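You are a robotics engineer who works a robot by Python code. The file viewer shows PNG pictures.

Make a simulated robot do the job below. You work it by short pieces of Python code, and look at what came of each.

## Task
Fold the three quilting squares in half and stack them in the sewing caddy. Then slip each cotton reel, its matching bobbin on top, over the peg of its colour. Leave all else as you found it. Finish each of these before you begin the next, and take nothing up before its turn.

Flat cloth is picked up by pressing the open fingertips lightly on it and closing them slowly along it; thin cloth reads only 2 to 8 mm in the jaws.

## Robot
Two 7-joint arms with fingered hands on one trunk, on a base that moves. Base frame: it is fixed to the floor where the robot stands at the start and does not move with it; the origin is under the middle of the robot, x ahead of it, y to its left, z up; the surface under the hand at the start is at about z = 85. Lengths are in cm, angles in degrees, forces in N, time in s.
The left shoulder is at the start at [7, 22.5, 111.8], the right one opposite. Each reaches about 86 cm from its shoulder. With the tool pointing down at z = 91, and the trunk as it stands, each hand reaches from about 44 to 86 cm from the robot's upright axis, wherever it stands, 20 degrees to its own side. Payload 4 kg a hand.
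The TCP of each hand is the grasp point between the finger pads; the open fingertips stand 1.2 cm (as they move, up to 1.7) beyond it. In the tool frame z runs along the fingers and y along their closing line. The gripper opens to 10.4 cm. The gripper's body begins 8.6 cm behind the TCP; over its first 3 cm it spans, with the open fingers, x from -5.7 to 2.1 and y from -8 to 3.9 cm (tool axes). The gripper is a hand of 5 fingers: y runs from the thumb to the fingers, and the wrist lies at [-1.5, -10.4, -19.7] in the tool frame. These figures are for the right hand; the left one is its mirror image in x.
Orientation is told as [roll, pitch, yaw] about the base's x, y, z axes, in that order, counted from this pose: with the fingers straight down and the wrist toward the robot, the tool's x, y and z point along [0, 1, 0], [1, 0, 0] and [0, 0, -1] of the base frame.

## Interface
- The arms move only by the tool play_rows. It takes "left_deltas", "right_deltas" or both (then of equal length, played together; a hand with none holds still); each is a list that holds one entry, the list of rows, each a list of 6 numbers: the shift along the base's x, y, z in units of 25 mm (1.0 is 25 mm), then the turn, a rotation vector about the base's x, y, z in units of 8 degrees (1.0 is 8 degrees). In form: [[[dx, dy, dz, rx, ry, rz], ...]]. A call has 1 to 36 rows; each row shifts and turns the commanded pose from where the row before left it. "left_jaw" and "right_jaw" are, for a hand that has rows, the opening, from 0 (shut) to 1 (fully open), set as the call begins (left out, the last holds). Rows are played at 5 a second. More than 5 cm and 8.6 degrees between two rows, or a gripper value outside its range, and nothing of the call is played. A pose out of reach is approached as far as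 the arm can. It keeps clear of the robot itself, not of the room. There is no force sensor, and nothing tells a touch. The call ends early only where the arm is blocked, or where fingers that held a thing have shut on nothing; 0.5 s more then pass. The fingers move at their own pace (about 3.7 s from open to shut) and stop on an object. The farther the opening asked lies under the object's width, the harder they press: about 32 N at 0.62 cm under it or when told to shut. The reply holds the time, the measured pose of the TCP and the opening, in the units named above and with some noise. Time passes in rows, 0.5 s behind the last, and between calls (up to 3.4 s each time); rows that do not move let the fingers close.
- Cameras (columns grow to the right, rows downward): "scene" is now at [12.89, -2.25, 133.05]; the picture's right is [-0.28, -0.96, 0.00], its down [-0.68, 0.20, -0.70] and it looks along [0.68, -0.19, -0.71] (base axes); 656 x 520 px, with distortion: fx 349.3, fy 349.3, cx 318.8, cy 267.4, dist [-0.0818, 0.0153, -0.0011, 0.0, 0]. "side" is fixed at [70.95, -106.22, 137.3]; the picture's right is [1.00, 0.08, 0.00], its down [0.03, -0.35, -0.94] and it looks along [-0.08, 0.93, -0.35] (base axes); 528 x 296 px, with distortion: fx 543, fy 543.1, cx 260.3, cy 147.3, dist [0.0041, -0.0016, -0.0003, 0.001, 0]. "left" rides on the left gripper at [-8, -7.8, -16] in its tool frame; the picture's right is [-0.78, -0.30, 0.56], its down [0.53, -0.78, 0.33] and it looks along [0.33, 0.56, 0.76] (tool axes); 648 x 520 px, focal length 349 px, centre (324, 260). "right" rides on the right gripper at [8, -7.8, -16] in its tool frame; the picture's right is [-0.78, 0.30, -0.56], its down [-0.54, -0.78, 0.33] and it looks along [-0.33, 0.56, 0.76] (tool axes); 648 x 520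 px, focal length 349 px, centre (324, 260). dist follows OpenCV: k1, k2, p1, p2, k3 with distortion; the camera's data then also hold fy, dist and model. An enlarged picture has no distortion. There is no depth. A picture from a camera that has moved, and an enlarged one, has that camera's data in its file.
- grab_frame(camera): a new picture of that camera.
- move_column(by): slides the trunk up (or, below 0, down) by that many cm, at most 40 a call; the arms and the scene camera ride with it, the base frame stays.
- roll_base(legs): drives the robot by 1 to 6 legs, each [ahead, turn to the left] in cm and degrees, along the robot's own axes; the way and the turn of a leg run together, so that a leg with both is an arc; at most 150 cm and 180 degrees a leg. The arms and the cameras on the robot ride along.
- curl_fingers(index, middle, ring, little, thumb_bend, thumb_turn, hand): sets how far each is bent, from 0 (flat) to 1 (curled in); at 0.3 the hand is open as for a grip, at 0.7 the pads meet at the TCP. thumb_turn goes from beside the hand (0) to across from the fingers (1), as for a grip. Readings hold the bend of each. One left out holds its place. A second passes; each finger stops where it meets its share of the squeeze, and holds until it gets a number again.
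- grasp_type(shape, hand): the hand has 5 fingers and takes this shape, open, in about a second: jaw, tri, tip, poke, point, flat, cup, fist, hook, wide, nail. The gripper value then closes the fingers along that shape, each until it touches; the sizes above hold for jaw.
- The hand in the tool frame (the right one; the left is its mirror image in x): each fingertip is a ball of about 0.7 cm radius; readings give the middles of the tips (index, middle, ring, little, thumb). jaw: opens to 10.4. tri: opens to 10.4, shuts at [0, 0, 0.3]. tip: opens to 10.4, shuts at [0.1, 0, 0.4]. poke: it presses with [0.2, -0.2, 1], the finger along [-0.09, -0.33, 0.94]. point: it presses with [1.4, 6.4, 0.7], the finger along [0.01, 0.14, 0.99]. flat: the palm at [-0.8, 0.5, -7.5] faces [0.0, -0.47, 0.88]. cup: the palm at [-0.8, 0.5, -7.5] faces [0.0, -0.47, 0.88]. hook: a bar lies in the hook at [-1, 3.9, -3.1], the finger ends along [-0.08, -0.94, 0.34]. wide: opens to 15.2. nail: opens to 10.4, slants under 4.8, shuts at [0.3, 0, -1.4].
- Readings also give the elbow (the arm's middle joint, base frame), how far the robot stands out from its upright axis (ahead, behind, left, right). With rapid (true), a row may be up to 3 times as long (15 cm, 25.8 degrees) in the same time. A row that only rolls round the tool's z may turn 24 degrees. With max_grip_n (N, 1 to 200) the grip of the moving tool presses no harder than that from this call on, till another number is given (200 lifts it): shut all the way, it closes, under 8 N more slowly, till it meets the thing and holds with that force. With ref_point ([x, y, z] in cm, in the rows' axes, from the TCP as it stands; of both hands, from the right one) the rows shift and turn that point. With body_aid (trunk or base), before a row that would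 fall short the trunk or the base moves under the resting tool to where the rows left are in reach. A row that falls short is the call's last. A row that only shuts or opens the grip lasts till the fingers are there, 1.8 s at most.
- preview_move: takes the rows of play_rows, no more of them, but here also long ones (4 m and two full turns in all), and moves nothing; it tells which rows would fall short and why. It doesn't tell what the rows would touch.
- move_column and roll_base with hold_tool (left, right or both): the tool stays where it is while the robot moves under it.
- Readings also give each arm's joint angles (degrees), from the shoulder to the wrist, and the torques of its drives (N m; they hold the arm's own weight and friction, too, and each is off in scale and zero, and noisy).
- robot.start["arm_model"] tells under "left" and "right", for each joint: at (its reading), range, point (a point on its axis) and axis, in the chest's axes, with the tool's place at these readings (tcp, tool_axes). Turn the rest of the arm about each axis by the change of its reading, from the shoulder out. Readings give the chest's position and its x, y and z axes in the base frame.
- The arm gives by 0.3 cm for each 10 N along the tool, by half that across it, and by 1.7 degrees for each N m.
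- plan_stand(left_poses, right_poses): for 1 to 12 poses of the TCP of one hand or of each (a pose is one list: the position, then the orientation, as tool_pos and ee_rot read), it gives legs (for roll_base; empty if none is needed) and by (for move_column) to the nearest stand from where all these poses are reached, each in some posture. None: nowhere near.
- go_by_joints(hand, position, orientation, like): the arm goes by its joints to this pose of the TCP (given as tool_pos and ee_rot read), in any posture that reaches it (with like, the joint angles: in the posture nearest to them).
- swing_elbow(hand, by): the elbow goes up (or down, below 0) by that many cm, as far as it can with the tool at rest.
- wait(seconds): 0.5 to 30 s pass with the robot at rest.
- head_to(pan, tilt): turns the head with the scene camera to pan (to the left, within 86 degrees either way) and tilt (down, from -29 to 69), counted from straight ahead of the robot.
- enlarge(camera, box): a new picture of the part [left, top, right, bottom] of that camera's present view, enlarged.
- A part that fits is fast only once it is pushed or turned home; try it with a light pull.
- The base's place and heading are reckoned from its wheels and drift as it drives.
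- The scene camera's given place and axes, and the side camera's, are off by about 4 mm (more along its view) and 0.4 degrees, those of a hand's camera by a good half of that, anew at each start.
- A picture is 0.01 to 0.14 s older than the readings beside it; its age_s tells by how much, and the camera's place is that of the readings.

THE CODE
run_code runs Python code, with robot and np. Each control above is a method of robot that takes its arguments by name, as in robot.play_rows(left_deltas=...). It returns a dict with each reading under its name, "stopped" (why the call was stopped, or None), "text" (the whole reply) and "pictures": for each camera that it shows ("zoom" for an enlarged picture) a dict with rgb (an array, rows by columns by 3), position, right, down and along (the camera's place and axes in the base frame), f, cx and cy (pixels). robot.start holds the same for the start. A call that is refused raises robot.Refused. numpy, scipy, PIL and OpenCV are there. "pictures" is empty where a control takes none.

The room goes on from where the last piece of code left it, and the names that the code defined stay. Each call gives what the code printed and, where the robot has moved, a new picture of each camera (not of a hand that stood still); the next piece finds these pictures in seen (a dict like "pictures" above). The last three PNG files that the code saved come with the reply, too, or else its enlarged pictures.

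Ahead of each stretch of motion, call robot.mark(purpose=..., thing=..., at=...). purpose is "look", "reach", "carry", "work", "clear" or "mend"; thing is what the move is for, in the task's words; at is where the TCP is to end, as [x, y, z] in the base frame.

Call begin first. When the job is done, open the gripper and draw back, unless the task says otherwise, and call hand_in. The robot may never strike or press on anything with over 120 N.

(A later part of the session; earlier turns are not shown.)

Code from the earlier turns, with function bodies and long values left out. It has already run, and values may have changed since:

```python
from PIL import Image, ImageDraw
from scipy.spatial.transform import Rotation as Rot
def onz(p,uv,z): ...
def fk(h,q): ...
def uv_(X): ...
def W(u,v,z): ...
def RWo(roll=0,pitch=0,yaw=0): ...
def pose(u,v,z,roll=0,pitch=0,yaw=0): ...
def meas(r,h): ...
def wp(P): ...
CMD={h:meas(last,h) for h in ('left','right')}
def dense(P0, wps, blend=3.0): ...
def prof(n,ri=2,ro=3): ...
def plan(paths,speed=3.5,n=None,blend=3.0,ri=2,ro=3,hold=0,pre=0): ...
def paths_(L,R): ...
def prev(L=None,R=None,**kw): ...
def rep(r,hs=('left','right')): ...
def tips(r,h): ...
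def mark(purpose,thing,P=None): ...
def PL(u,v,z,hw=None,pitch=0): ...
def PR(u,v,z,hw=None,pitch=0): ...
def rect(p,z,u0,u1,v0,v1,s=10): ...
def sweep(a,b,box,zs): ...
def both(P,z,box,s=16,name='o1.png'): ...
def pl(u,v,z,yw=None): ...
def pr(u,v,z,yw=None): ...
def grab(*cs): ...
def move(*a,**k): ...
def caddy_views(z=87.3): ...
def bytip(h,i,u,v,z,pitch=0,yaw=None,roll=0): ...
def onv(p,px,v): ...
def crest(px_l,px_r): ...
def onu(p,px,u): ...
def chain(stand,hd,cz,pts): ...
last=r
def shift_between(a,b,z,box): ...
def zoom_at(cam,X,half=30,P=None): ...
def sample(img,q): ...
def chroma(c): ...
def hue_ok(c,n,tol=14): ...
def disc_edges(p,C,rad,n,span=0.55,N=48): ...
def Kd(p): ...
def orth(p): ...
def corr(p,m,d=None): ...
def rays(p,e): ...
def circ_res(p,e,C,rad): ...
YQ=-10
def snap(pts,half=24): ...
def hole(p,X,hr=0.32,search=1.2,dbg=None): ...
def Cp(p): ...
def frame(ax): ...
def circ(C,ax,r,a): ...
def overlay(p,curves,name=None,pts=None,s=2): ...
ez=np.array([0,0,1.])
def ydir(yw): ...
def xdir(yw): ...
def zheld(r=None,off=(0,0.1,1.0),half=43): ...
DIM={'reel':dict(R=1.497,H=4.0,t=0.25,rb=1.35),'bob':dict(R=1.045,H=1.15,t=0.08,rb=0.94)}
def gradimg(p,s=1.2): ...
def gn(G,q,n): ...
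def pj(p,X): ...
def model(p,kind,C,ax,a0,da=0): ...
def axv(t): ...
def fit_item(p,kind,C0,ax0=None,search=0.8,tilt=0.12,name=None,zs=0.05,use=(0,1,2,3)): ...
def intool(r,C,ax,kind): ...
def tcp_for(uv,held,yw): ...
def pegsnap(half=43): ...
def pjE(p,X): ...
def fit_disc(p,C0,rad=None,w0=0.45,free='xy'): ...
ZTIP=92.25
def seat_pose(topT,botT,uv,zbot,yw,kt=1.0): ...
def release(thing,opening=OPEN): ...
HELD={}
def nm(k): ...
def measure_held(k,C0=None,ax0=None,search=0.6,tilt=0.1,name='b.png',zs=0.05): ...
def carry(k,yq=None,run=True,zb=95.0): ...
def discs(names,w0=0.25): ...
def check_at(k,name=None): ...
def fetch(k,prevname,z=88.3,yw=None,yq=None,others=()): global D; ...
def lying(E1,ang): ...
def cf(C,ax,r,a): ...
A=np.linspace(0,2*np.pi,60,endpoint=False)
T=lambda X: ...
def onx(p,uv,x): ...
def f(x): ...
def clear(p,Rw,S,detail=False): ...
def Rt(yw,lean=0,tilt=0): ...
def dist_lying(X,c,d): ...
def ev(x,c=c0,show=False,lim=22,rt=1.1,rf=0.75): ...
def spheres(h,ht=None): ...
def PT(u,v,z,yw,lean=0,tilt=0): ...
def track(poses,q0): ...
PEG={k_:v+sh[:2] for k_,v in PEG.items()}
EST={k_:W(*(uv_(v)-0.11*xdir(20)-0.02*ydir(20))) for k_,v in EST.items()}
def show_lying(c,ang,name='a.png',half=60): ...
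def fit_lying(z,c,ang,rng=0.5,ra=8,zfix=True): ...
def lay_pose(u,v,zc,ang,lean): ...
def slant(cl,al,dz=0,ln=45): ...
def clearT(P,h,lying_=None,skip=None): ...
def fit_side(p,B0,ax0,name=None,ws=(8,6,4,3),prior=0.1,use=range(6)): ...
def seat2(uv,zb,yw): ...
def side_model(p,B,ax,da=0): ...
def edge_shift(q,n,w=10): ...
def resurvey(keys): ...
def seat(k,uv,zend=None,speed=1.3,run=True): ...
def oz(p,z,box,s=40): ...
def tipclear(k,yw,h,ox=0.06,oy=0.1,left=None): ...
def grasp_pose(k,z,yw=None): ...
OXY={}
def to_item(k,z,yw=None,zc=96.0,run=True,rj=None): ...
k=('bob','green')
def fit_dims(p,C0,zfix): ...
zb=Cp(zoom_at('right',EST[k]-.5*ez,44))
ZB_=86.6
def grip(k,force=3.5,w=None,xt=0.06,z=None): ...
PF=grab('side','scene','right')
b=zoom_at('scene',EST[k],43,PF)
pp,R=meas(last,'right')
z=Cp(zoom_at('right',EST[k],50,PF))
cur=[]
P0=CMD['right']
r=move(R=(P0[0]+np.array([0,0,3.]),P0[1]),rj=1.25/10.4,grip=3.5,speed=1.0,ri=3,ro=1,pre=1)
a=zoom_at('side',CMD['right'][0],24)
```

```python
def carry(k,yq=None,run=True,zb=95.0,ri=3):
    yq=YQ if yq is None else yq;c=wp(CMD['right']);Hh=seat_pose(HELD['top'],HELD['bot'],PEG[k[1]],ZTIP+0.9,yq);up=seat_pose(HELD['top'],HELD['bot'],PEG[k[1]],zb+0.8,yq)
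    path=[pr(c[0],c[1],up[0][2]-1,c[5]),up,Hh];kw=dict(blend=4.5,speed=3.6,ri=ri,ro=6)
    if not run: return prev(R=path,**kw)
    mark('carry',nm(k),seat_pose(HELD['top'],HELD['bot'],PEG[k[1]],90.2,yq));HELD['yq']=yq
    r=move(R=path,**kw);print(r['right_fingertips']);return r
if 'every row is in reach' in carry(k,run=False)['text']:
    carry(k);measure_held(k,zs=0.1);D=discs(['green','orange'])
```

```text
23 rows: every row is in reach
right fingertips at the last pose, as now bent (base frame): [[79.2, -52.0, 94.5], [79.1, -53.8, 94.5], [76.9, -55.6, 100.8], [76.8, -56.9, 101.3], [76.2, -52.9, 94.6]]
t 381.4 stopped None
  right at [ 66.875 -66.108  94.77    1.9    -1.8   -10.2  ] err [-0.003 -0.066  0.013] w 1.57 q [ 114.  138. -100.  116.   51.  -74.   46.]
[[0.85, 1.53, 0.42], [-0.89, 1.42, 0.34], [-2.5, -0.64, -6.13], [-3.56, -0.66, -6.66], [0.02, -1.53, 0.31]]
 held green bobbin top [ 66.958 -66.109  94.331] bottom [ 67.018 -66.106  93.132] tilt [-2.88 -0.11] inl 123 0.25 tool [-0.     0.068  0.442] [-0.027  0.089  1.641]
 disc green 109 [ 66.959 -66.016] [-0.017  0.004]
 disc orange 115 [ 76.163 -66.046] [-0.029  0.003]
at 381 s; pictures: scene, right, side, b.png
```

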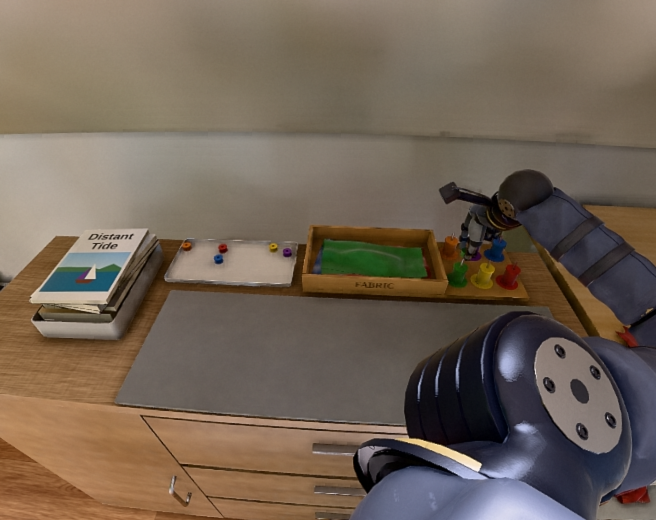

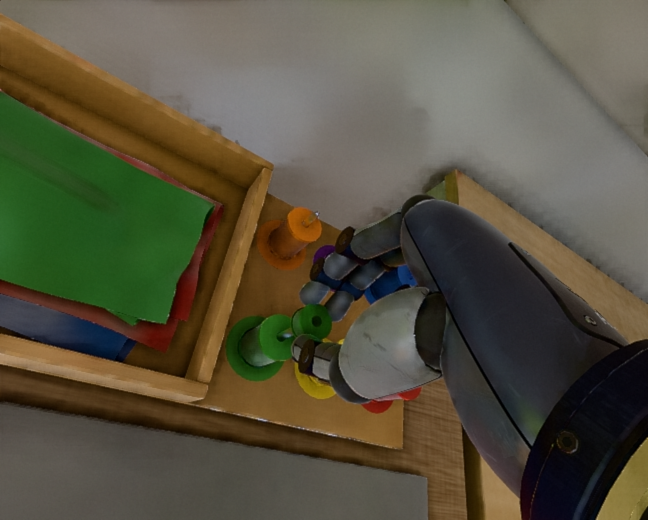

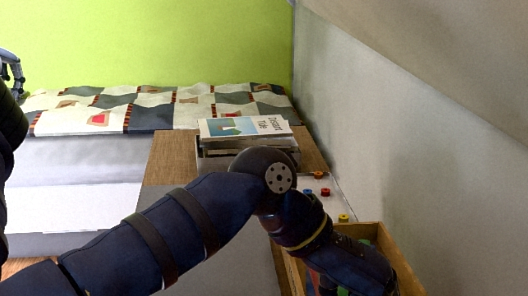

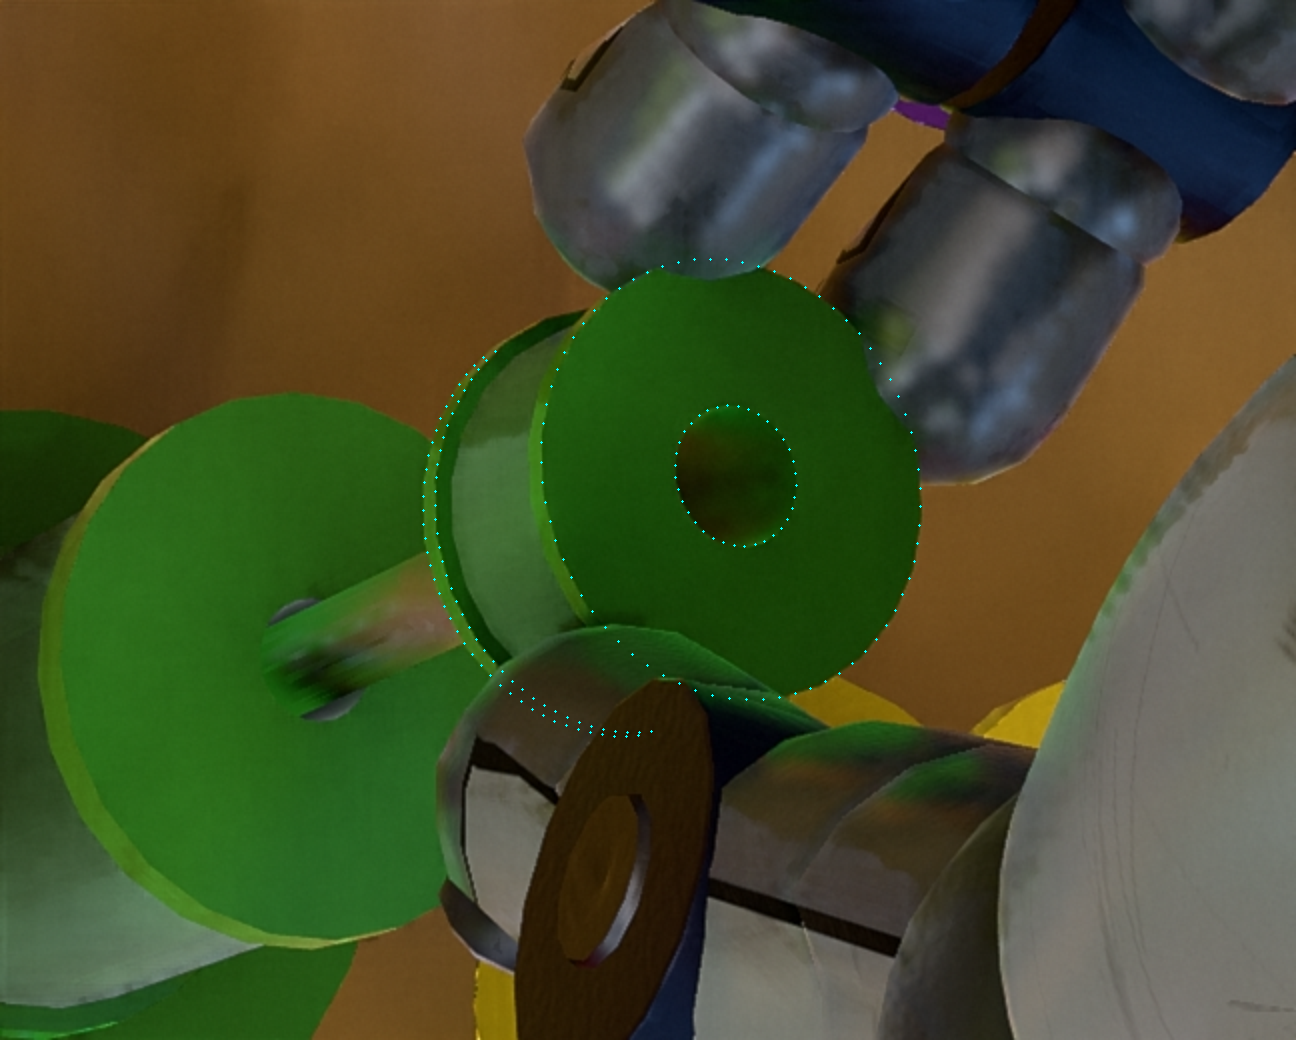

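```python
seat(k,D['green'],zend=90.22,speed=0.8)
```

```text
t 383.3 stopped None
  right at [ 66.841 -66.072  91.84    1.3     1.2   -10.2  ] err [-0.059 -0.09  -0.023] w 1.57 q [ 114.  136. -105.  113.   51.  -72.   46.]
[[0.85, 1.53, 0.42], [-0.89, 1.42, 0.34], [-2.5, -0.64, -6.13], [-3.56, -0.66, -6.66], [0.02, -1.53, 0.31]]
 held green bobbin top [ 66.861 -66.026  91.453] bottom [ 66.906 -66.083  90.256] tilt [-2.12  2.74] inl 119 0.54 tool [0.04  0.02  0.387] [-0.036  0.099  1.582]
 slip in hand [ 0.04  -0.048 -0.054]
at 383 s; pictures: scene, right, side, b.png
```

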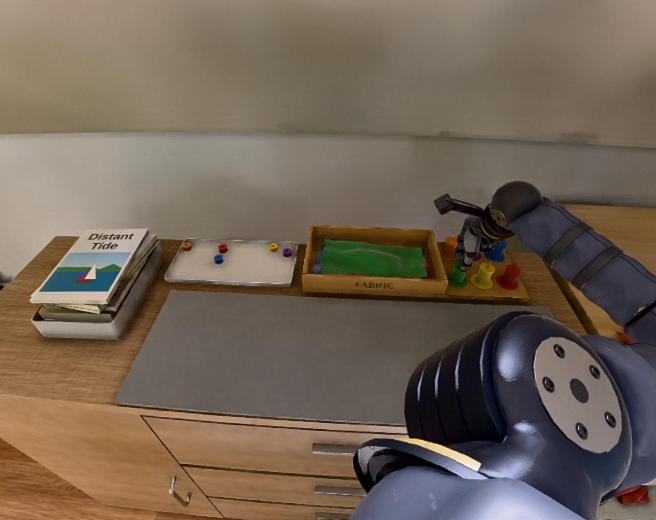

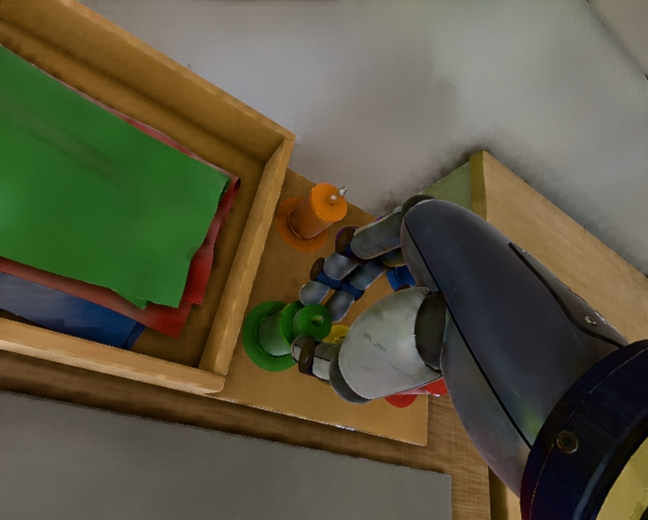

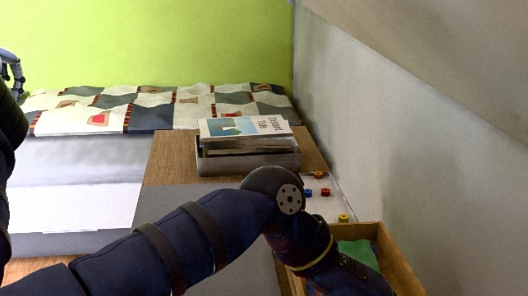

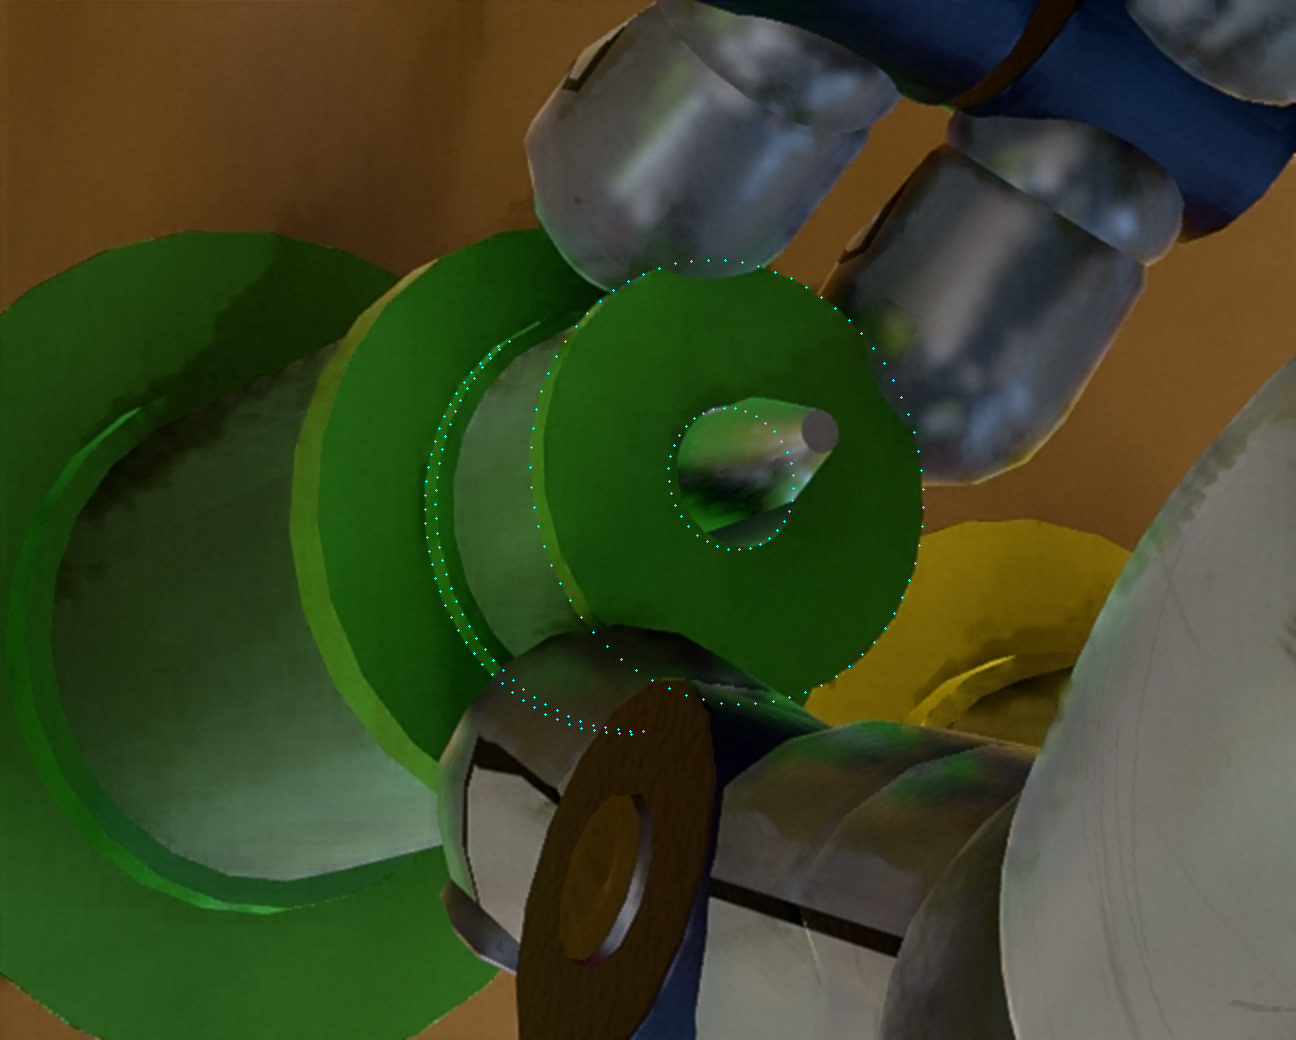

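```python
ZB_=86.67
def check_at(k,name=None):
    z=Cp(zoom_at('right',EST[k]-0.45*DIM[k[0]]['H']*ez,44));C,ax,n,e=fit_item(z,k[0],EST[k],tilt=0.02,name=name,zs=0.01);t,_=intool(last,C,ax,k[0])
    print(' before grip',uv_(C),'moved',uv_(C-EST[k]),n,e,'tool',t,'tilt',np.degrees(uv_(ax)[:2]).round(1));ok=n>80 and np.abs(t[:2]).max()<0.35
    if ok: EST[k]=C
    return ok
def grip(k,force=3.5,w=1.25,xt=0.06):
    pp,R=meas(last,'right');t=R.T@(EST[k]-pp);dx=t[0]-xt
    P=CMD['right'] if abs(dx)<0.12 else (CMD['right'][0]+R[:,0]*dx*0.8,CMD['right'][1])
    r=move(R=P,rj=w/10.4,grip=force,n=1,hold=4);print(r['right_fingertips']);return measure_held(k,EST[k],name='a.png',zs=0.03)
def seat_pose(topT,botT,uv,zbot,yw,kt=0.5):
    R0=RWo(0,0,yw);a=R0@(topT-botT);a/=np.linalg.norm(a);w=np.cross(a,ez);R=Rot.from_rotvec(w*kt).as_matrix()@R0
    return (W(uv[0],uv[1],zbot)-R@(.75*botT+.25*topT+R.T@(-.3*ez)),R)
def fetch_b(k,prevname,yw,op):
    if 'every row is in reach' not in to_item(k,ZB_,yw,run=False)['text']: return
    release(prevname,op/10.4);r=to_item(k,ZB_,yw);print(r['right_fingertips'])
    if r['stopped'] or not check_at(k,'c.png'): print('CHECK');return
    return grip(k)
k=('bob','blue');fetch_b(k,'green bobbin',54,3.1)
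```

```text
23 rows: every row is in reach
right fingertips at the last pose, as now bent (base frame): [[71.9, 2.6, 86.3], [73.5, 1.8, 86.4], [74.1, -0.7, 92.9], [75.0, -1.3, 93.5], [71.4, -0.5, 86.5]]
t 385.0 stopped None
  right at [ 66.843 -66.062  91.85    1.3     1.2   -10.2  ] err [-0.057 -0.08  -0.013] w 3.1 q [ 114.  136. -105.  113.   51.  -72.   46.]
t 389.9 stopped None
  right at [ 71.091 -12.112  86.74   -0.1     0.     53.9  ] err [-0.015 -0.029  0.07 ] w 3.13 q [  94.   53. -117.   70.   83.  -34.   28.]
[[0.96, 2.16, 0.37], [-0.88, 2.2, 0.4], [-2.5, -0.67, -5.58], [-3.59, -0.83, -6.18], [-0.03, -2.4, 0.3]]
 before grip [ 71.103 -11.972  86.293] moved [-0.002  0.011  0.013] 152 0.27 tool [0.074 0.12  0.446] tilt [-0.  0.]
t 391.7 stopped None
  right at [ 71.09  -12.122  86.78   -0.1     0.     53.9  ] err [-0.016 -0.039  0.11 ] w 1.57 q [  94.   53. -117.   70.   83.  -34.   28.]
[[0.84, 1.31, 0.39], [-0.89, 1.45, 0.4], [-2.47, -0.65, -6.05], [-3.58, -0.65, -6.61], [-0.01, -1.53, 0.33]]
 held blue bobbin top [ 71.095 -12.095  86.347] bottom [ 71.066 -12.129  85.148] tilt [1.42 1.64] inl 126 0.27 tool [0.012 0.025 0.433] [ 0.018 -0.02   1.632]
at 392 s; pictures: scene, right, side, c.png, a.png
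```

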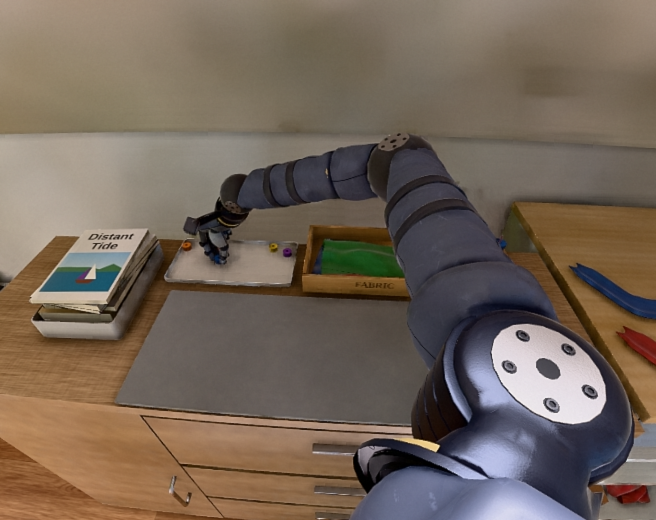

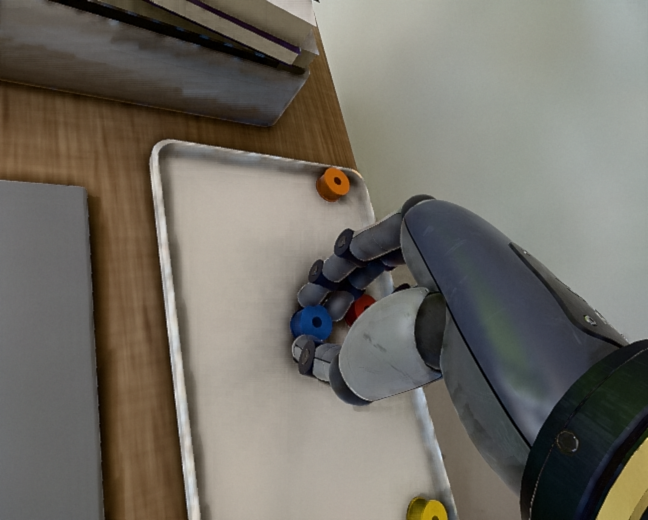

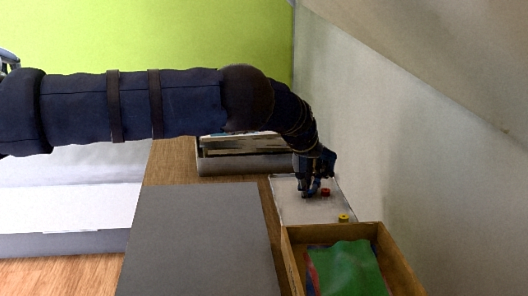

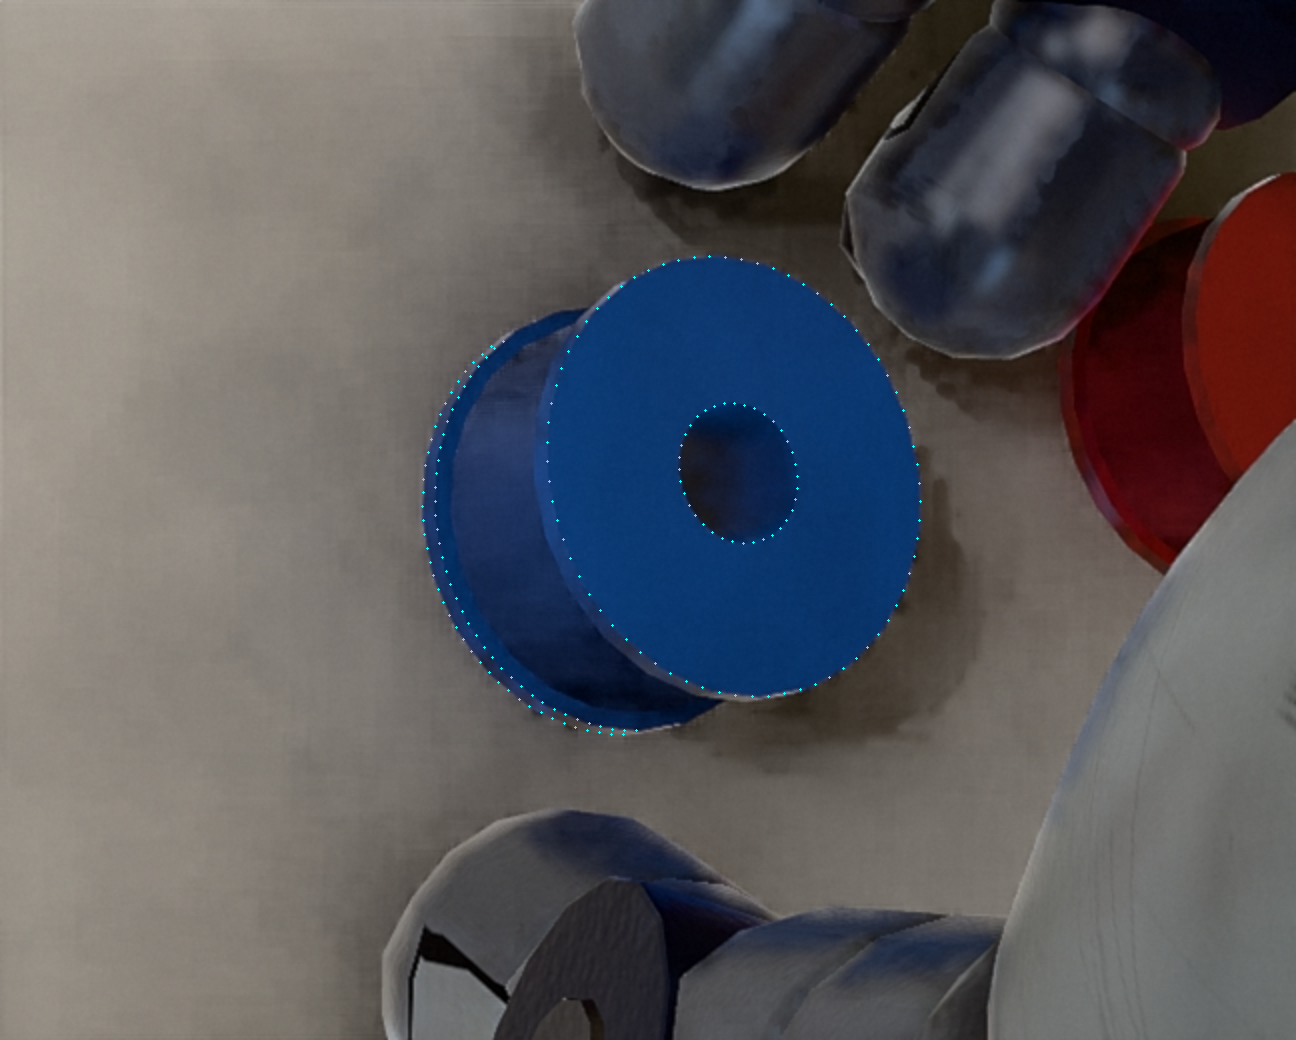

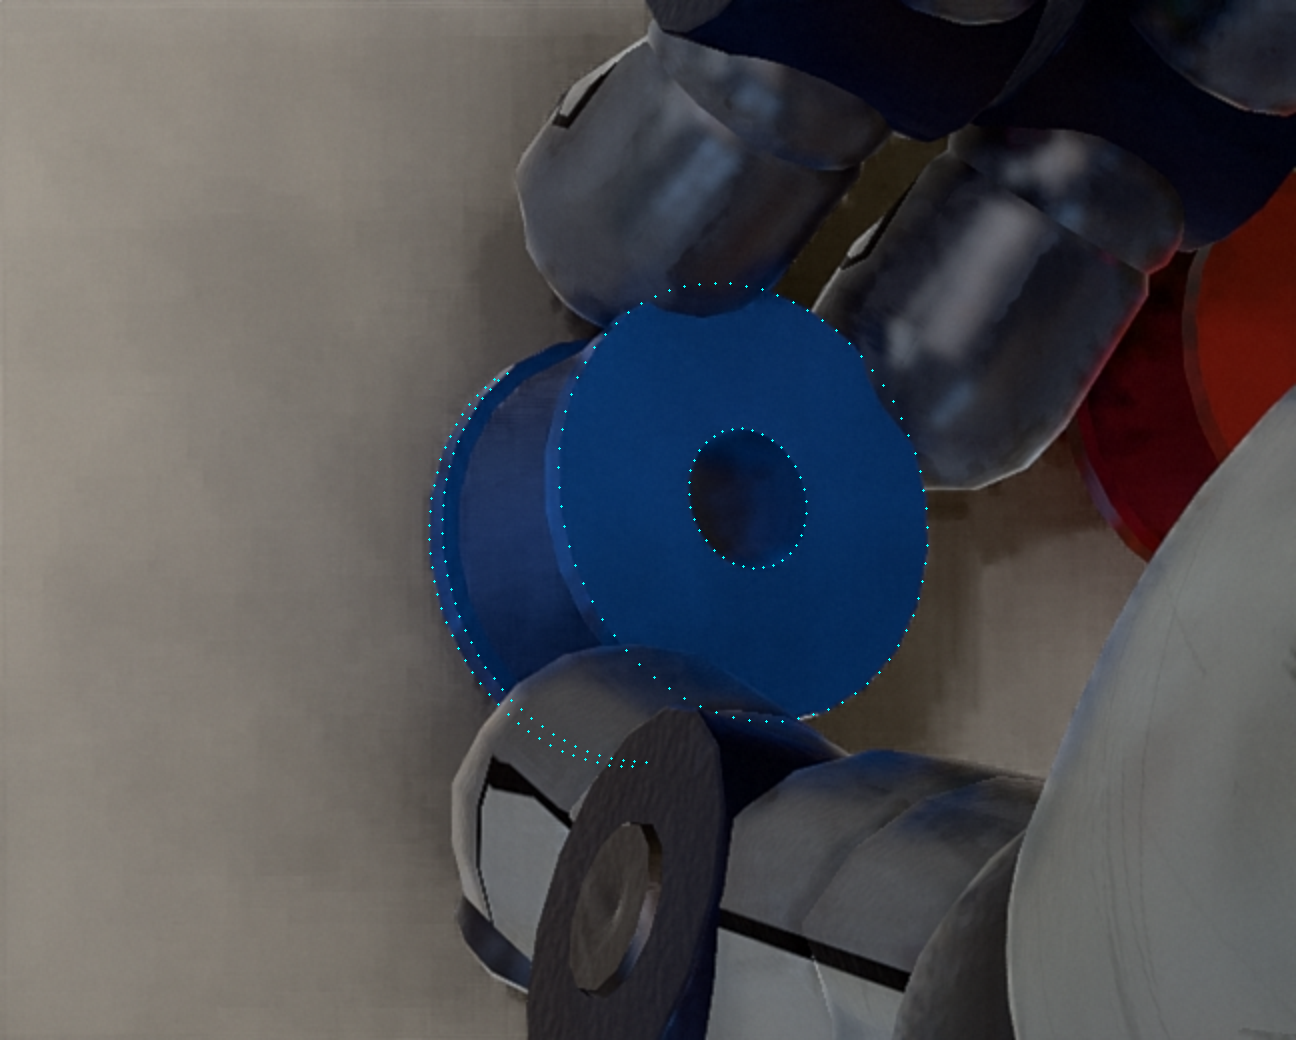

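```python
if 'every row is in reach' in carry(k,-15,run=False,ri=4)['text']:
    carry(k,-15,ri=4);measure_held(k,zs=0.1);D=discs(['blue','purple'])
```

```text
26 rows: every row is in reach
right fingertips at the last pose, as now bent (base frame): [[90.2, -61.5, 94.4], [90.2, -63.3, 94.4], [87.9, -64.7, 100.9], [87.7, -65.8, 101.4], [87.3, -62.2, 94.5]]
t 397.3 stopped None
  right at [ 76.148 -77.347  94.71   -0.3    -0.9   -15.   ] err [ 0.017 -0.077 -0.072] w 1.73 q [117. 127. -98.  83.  55. -68.  28.]
[[0.84, 1.31, 0.39], [-0.87, 1.36, 0.34], [-2.58, -0.51, -6.25], [-3.57, -0.75, -6.79], [0.01, -1.62, 0.19]]
 held blue bobbin top [ 76.149 -77.374  94.319] bottom [ 76.135 -77.458  93.122] tilt [0.67 4.01] inl 129 0.3 tool [-0.024  0.002  0.391] [-0.102 -0.009  1.589]
 disc blue 109 [ 76.115 -77.272] [-0.036 -0.011]
 disc purple 107 [ 76.134 -71.67 ] [-0.043 -0.014]
at 397 s; pictures: scene, right, side, b.png
```

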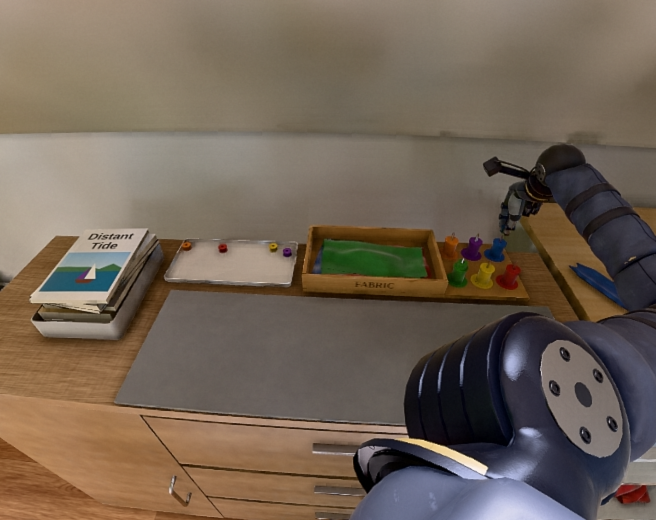

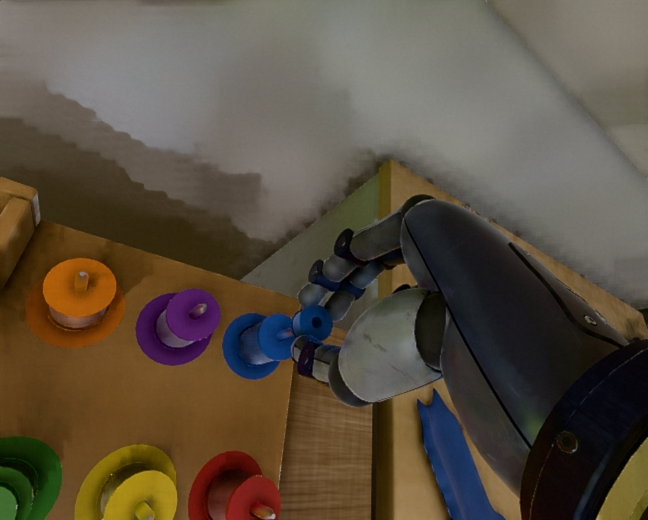

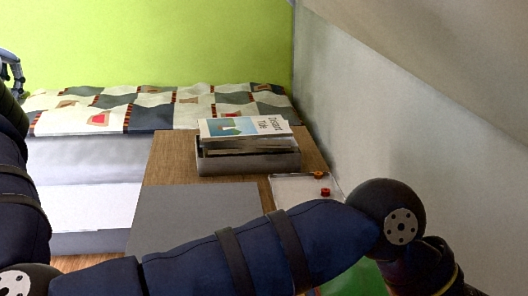

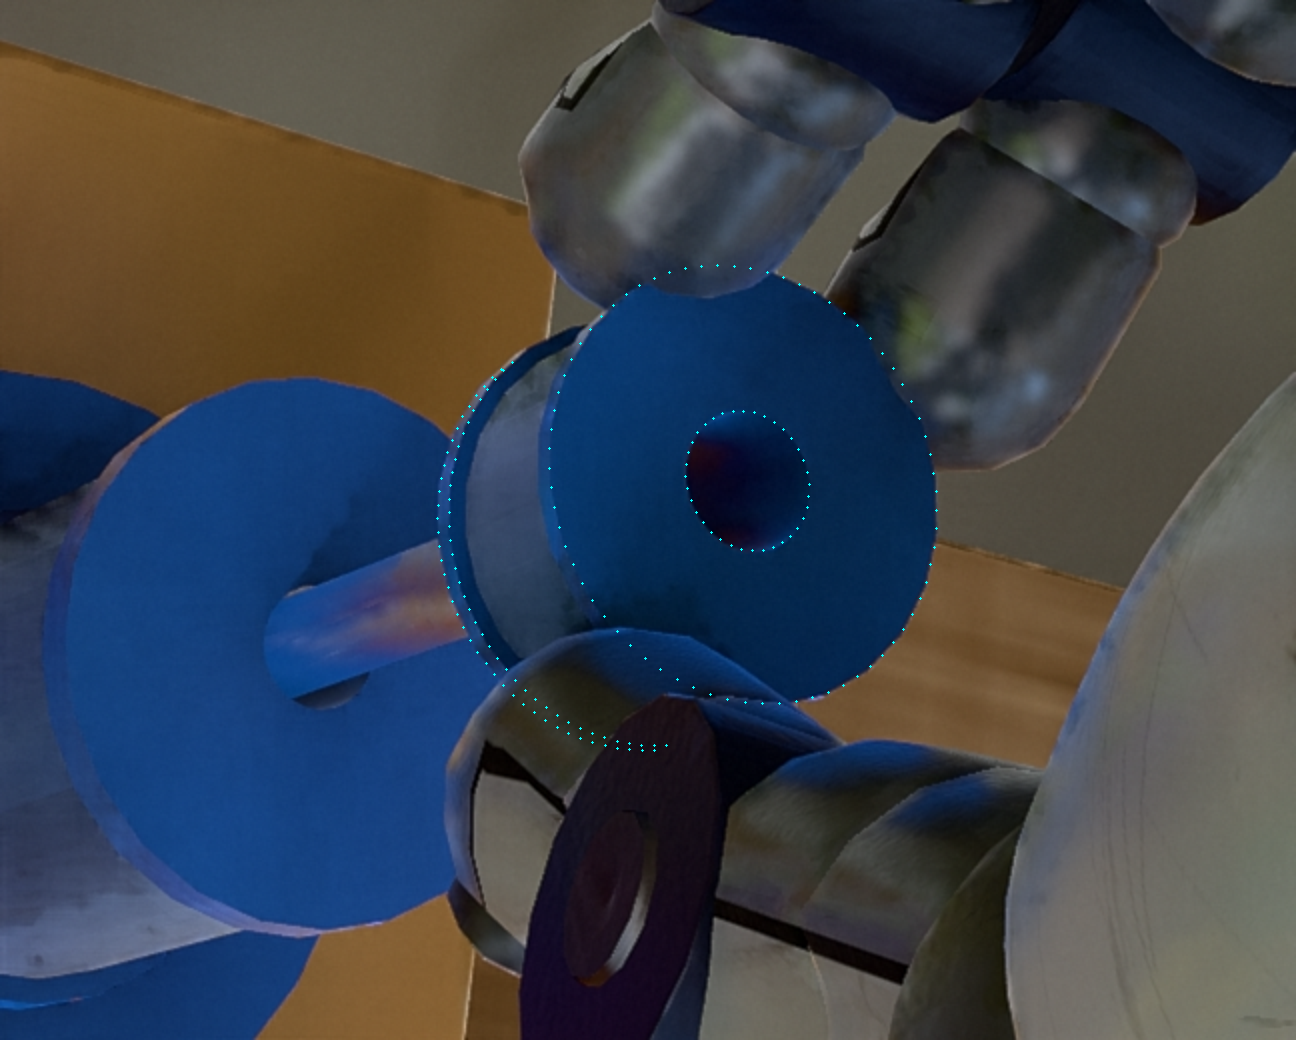

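```python
seat(k,D['blue'],zend=90.22,speed=0.8)
```

```text
t 399.3 stopped None
  right at [ 76.146 -77.194  91.8     1.6    -0.3   -15.   ] err [ 0.029  0.001 -0.011] w 1.49 q [ 119.  128. -102.   82.   56.  -64.   28.]
[[0.84, 1.31, 0.39], [-0.86, 1.37, 0.33], [-2.58, -0.51, -6.25], [-3.57, -0.75, -6.79], [0.1, -1.65, 0.31]]
 held blue bobbin top [ 76.14  -77.228  91.369] bottom [ 76.157 -77.195  90.169] tilt [-0.78 -1.59] inl 125 0.33 tool [-0.046  0.001  0.43 ] [-0.043  0.002  1.63 ]
 slip in hand [-0.023 -0.001  0.039]
at 399 s; pictures: scene, right, side, b.png
```

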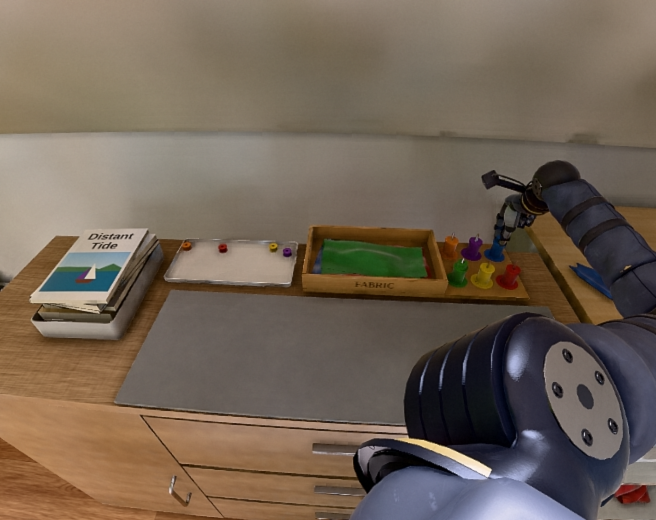

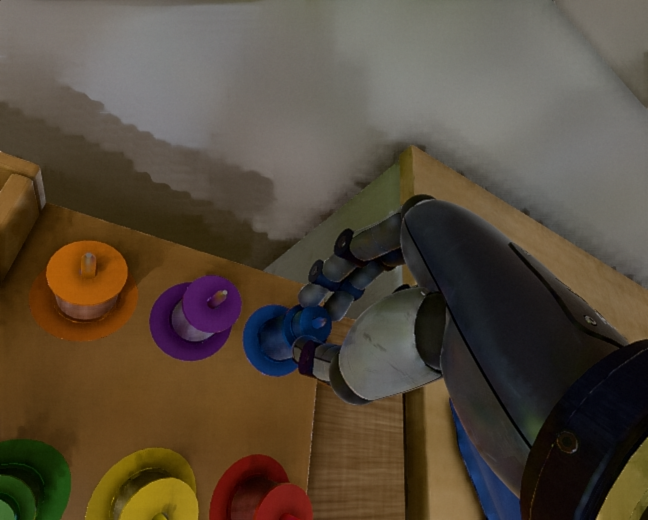

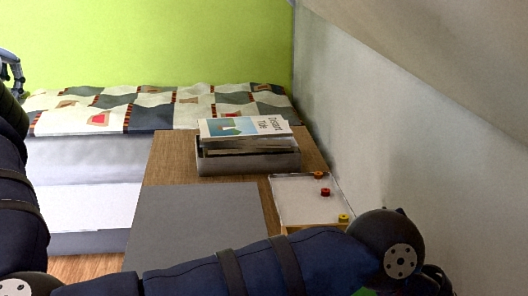

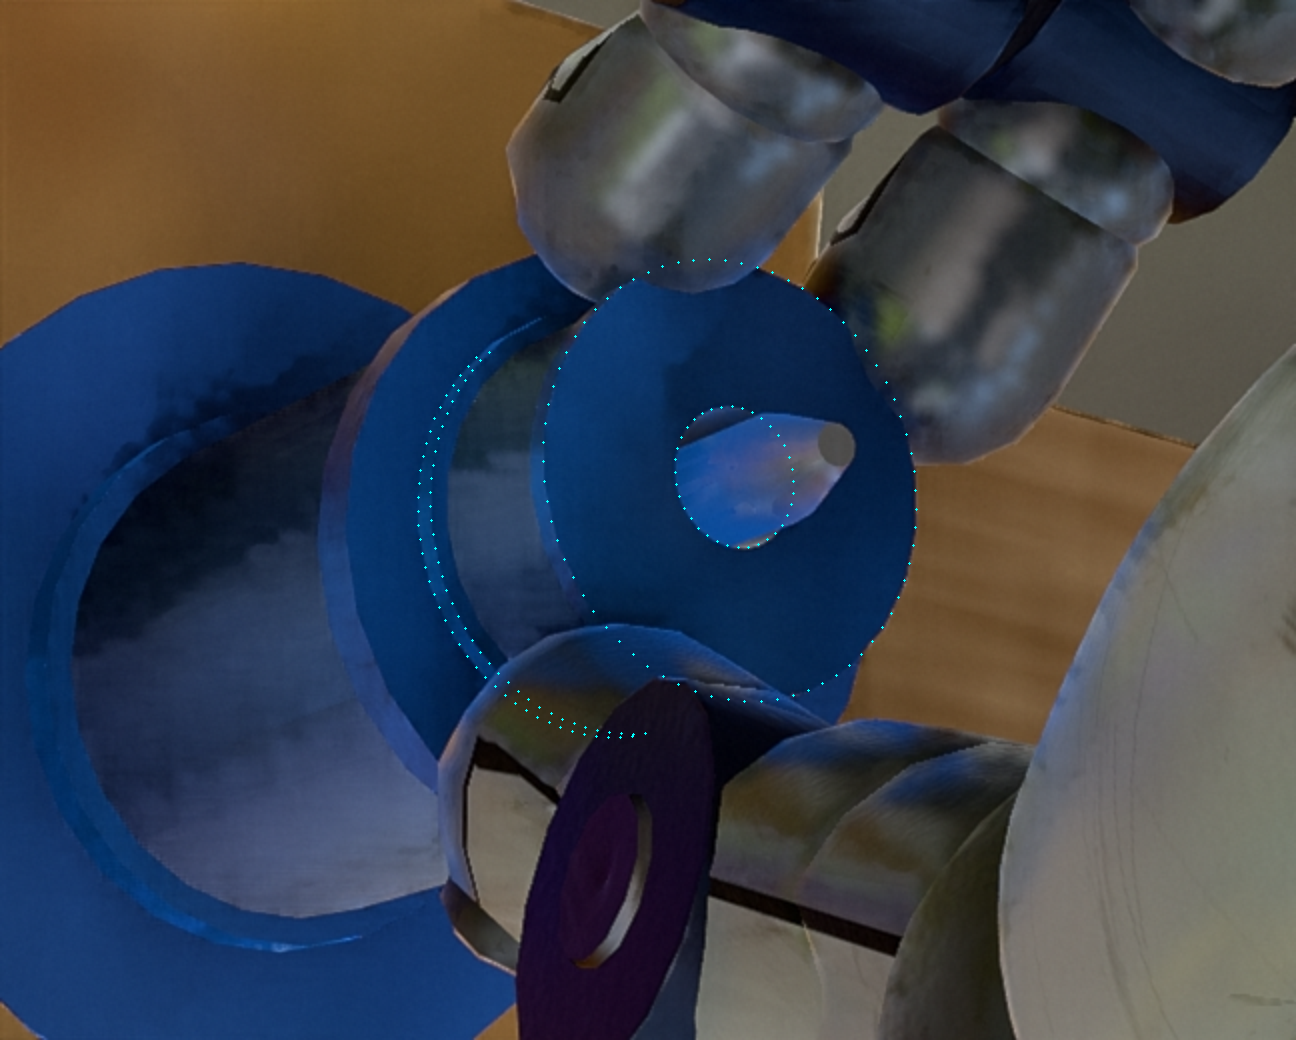

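```python
OXY['red']=(0.06,0.1);ZB_=86.68
k=('bob','red');out=fetch_b(k,'blue bobbin',2,2.75)
print(carry(k,-25,run=False,ri=4)['text'][:40])
```

```text
26 rows: every row is in reach
right fingertips at the last pose, as now bent (base frame): [[77.1, 2.9, 86.2], [77.5, 1.1, 86.2], [76.0, -0.8, 92.8], [76.1, -1.9, 93.3], [74.4, 1.4, 86.3]]
t 400.9 stopped None
  right at [ 76.146 -77.194  91.81    1.6    -0.3   -15.   ] err [ 0.029  0.001 -0.001] w 2.7 q [ 119.  128. -102.   82.   56.  -64.   28.]
t 406.4 stopped None
  right at [ 75.074 -12.02   86.6    -0.3     0.2     1.7  ] err [ 0.034 -0.051 -0.08 ] w 2.7 q [  91.   40. -118.   56.   66.  -60.   86.]
[[0.92, 2.04, 0.38], [-0.77, 2.1, 0.38], [-2.49, -0.7, -5.52], [-3.67, -0.75, -6.18], [0.03, -2.21, 0.27]]
 before grip [ 75.097 -11.905  86.286] moved [-0.04   0.     0.006] 164 0.25 tool [0.115 0.028 0.314] tilt [0.1 0. ]
t 408.0 stopped None
  right at [ 75.074 -12.02   86.62   -0.3     0.2     1.7  ] err [ 0.034 -0.051 -0.06 ] w 1.78 q [  91.   40. -118.   57.   66.  -60.   86.]
[[0.75, 1.51, 0.36], [-0.85, 1.38, 0.37], [-2.48, -0.62, -6.03], [-3.7, -0.7, -6.55], [0.0, -1.58, 0.33]]
 held red bobbin top [ 75.099 -11.964  86.357] bottom [ 75.082 -11.981  85.157] tilt [0.78 0.82] inl 138 0.3 tool [0.057 0.028 0.262] [0.046 0.015 1.462]
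26 rows: every row is in reach
right fingertips at the last pose, as now bent (base frame): [[81.5, -63.5, 94.1], [80.9, -65.2, 94.2], [78.6, -66.2, 100.5], [78.2, -67.3, 101.1], [78.3, -63.5, 94.2]]
every row is in reach
right fingertips a
at 408 s; pictures: scene, right, side, c.png, a.png
```

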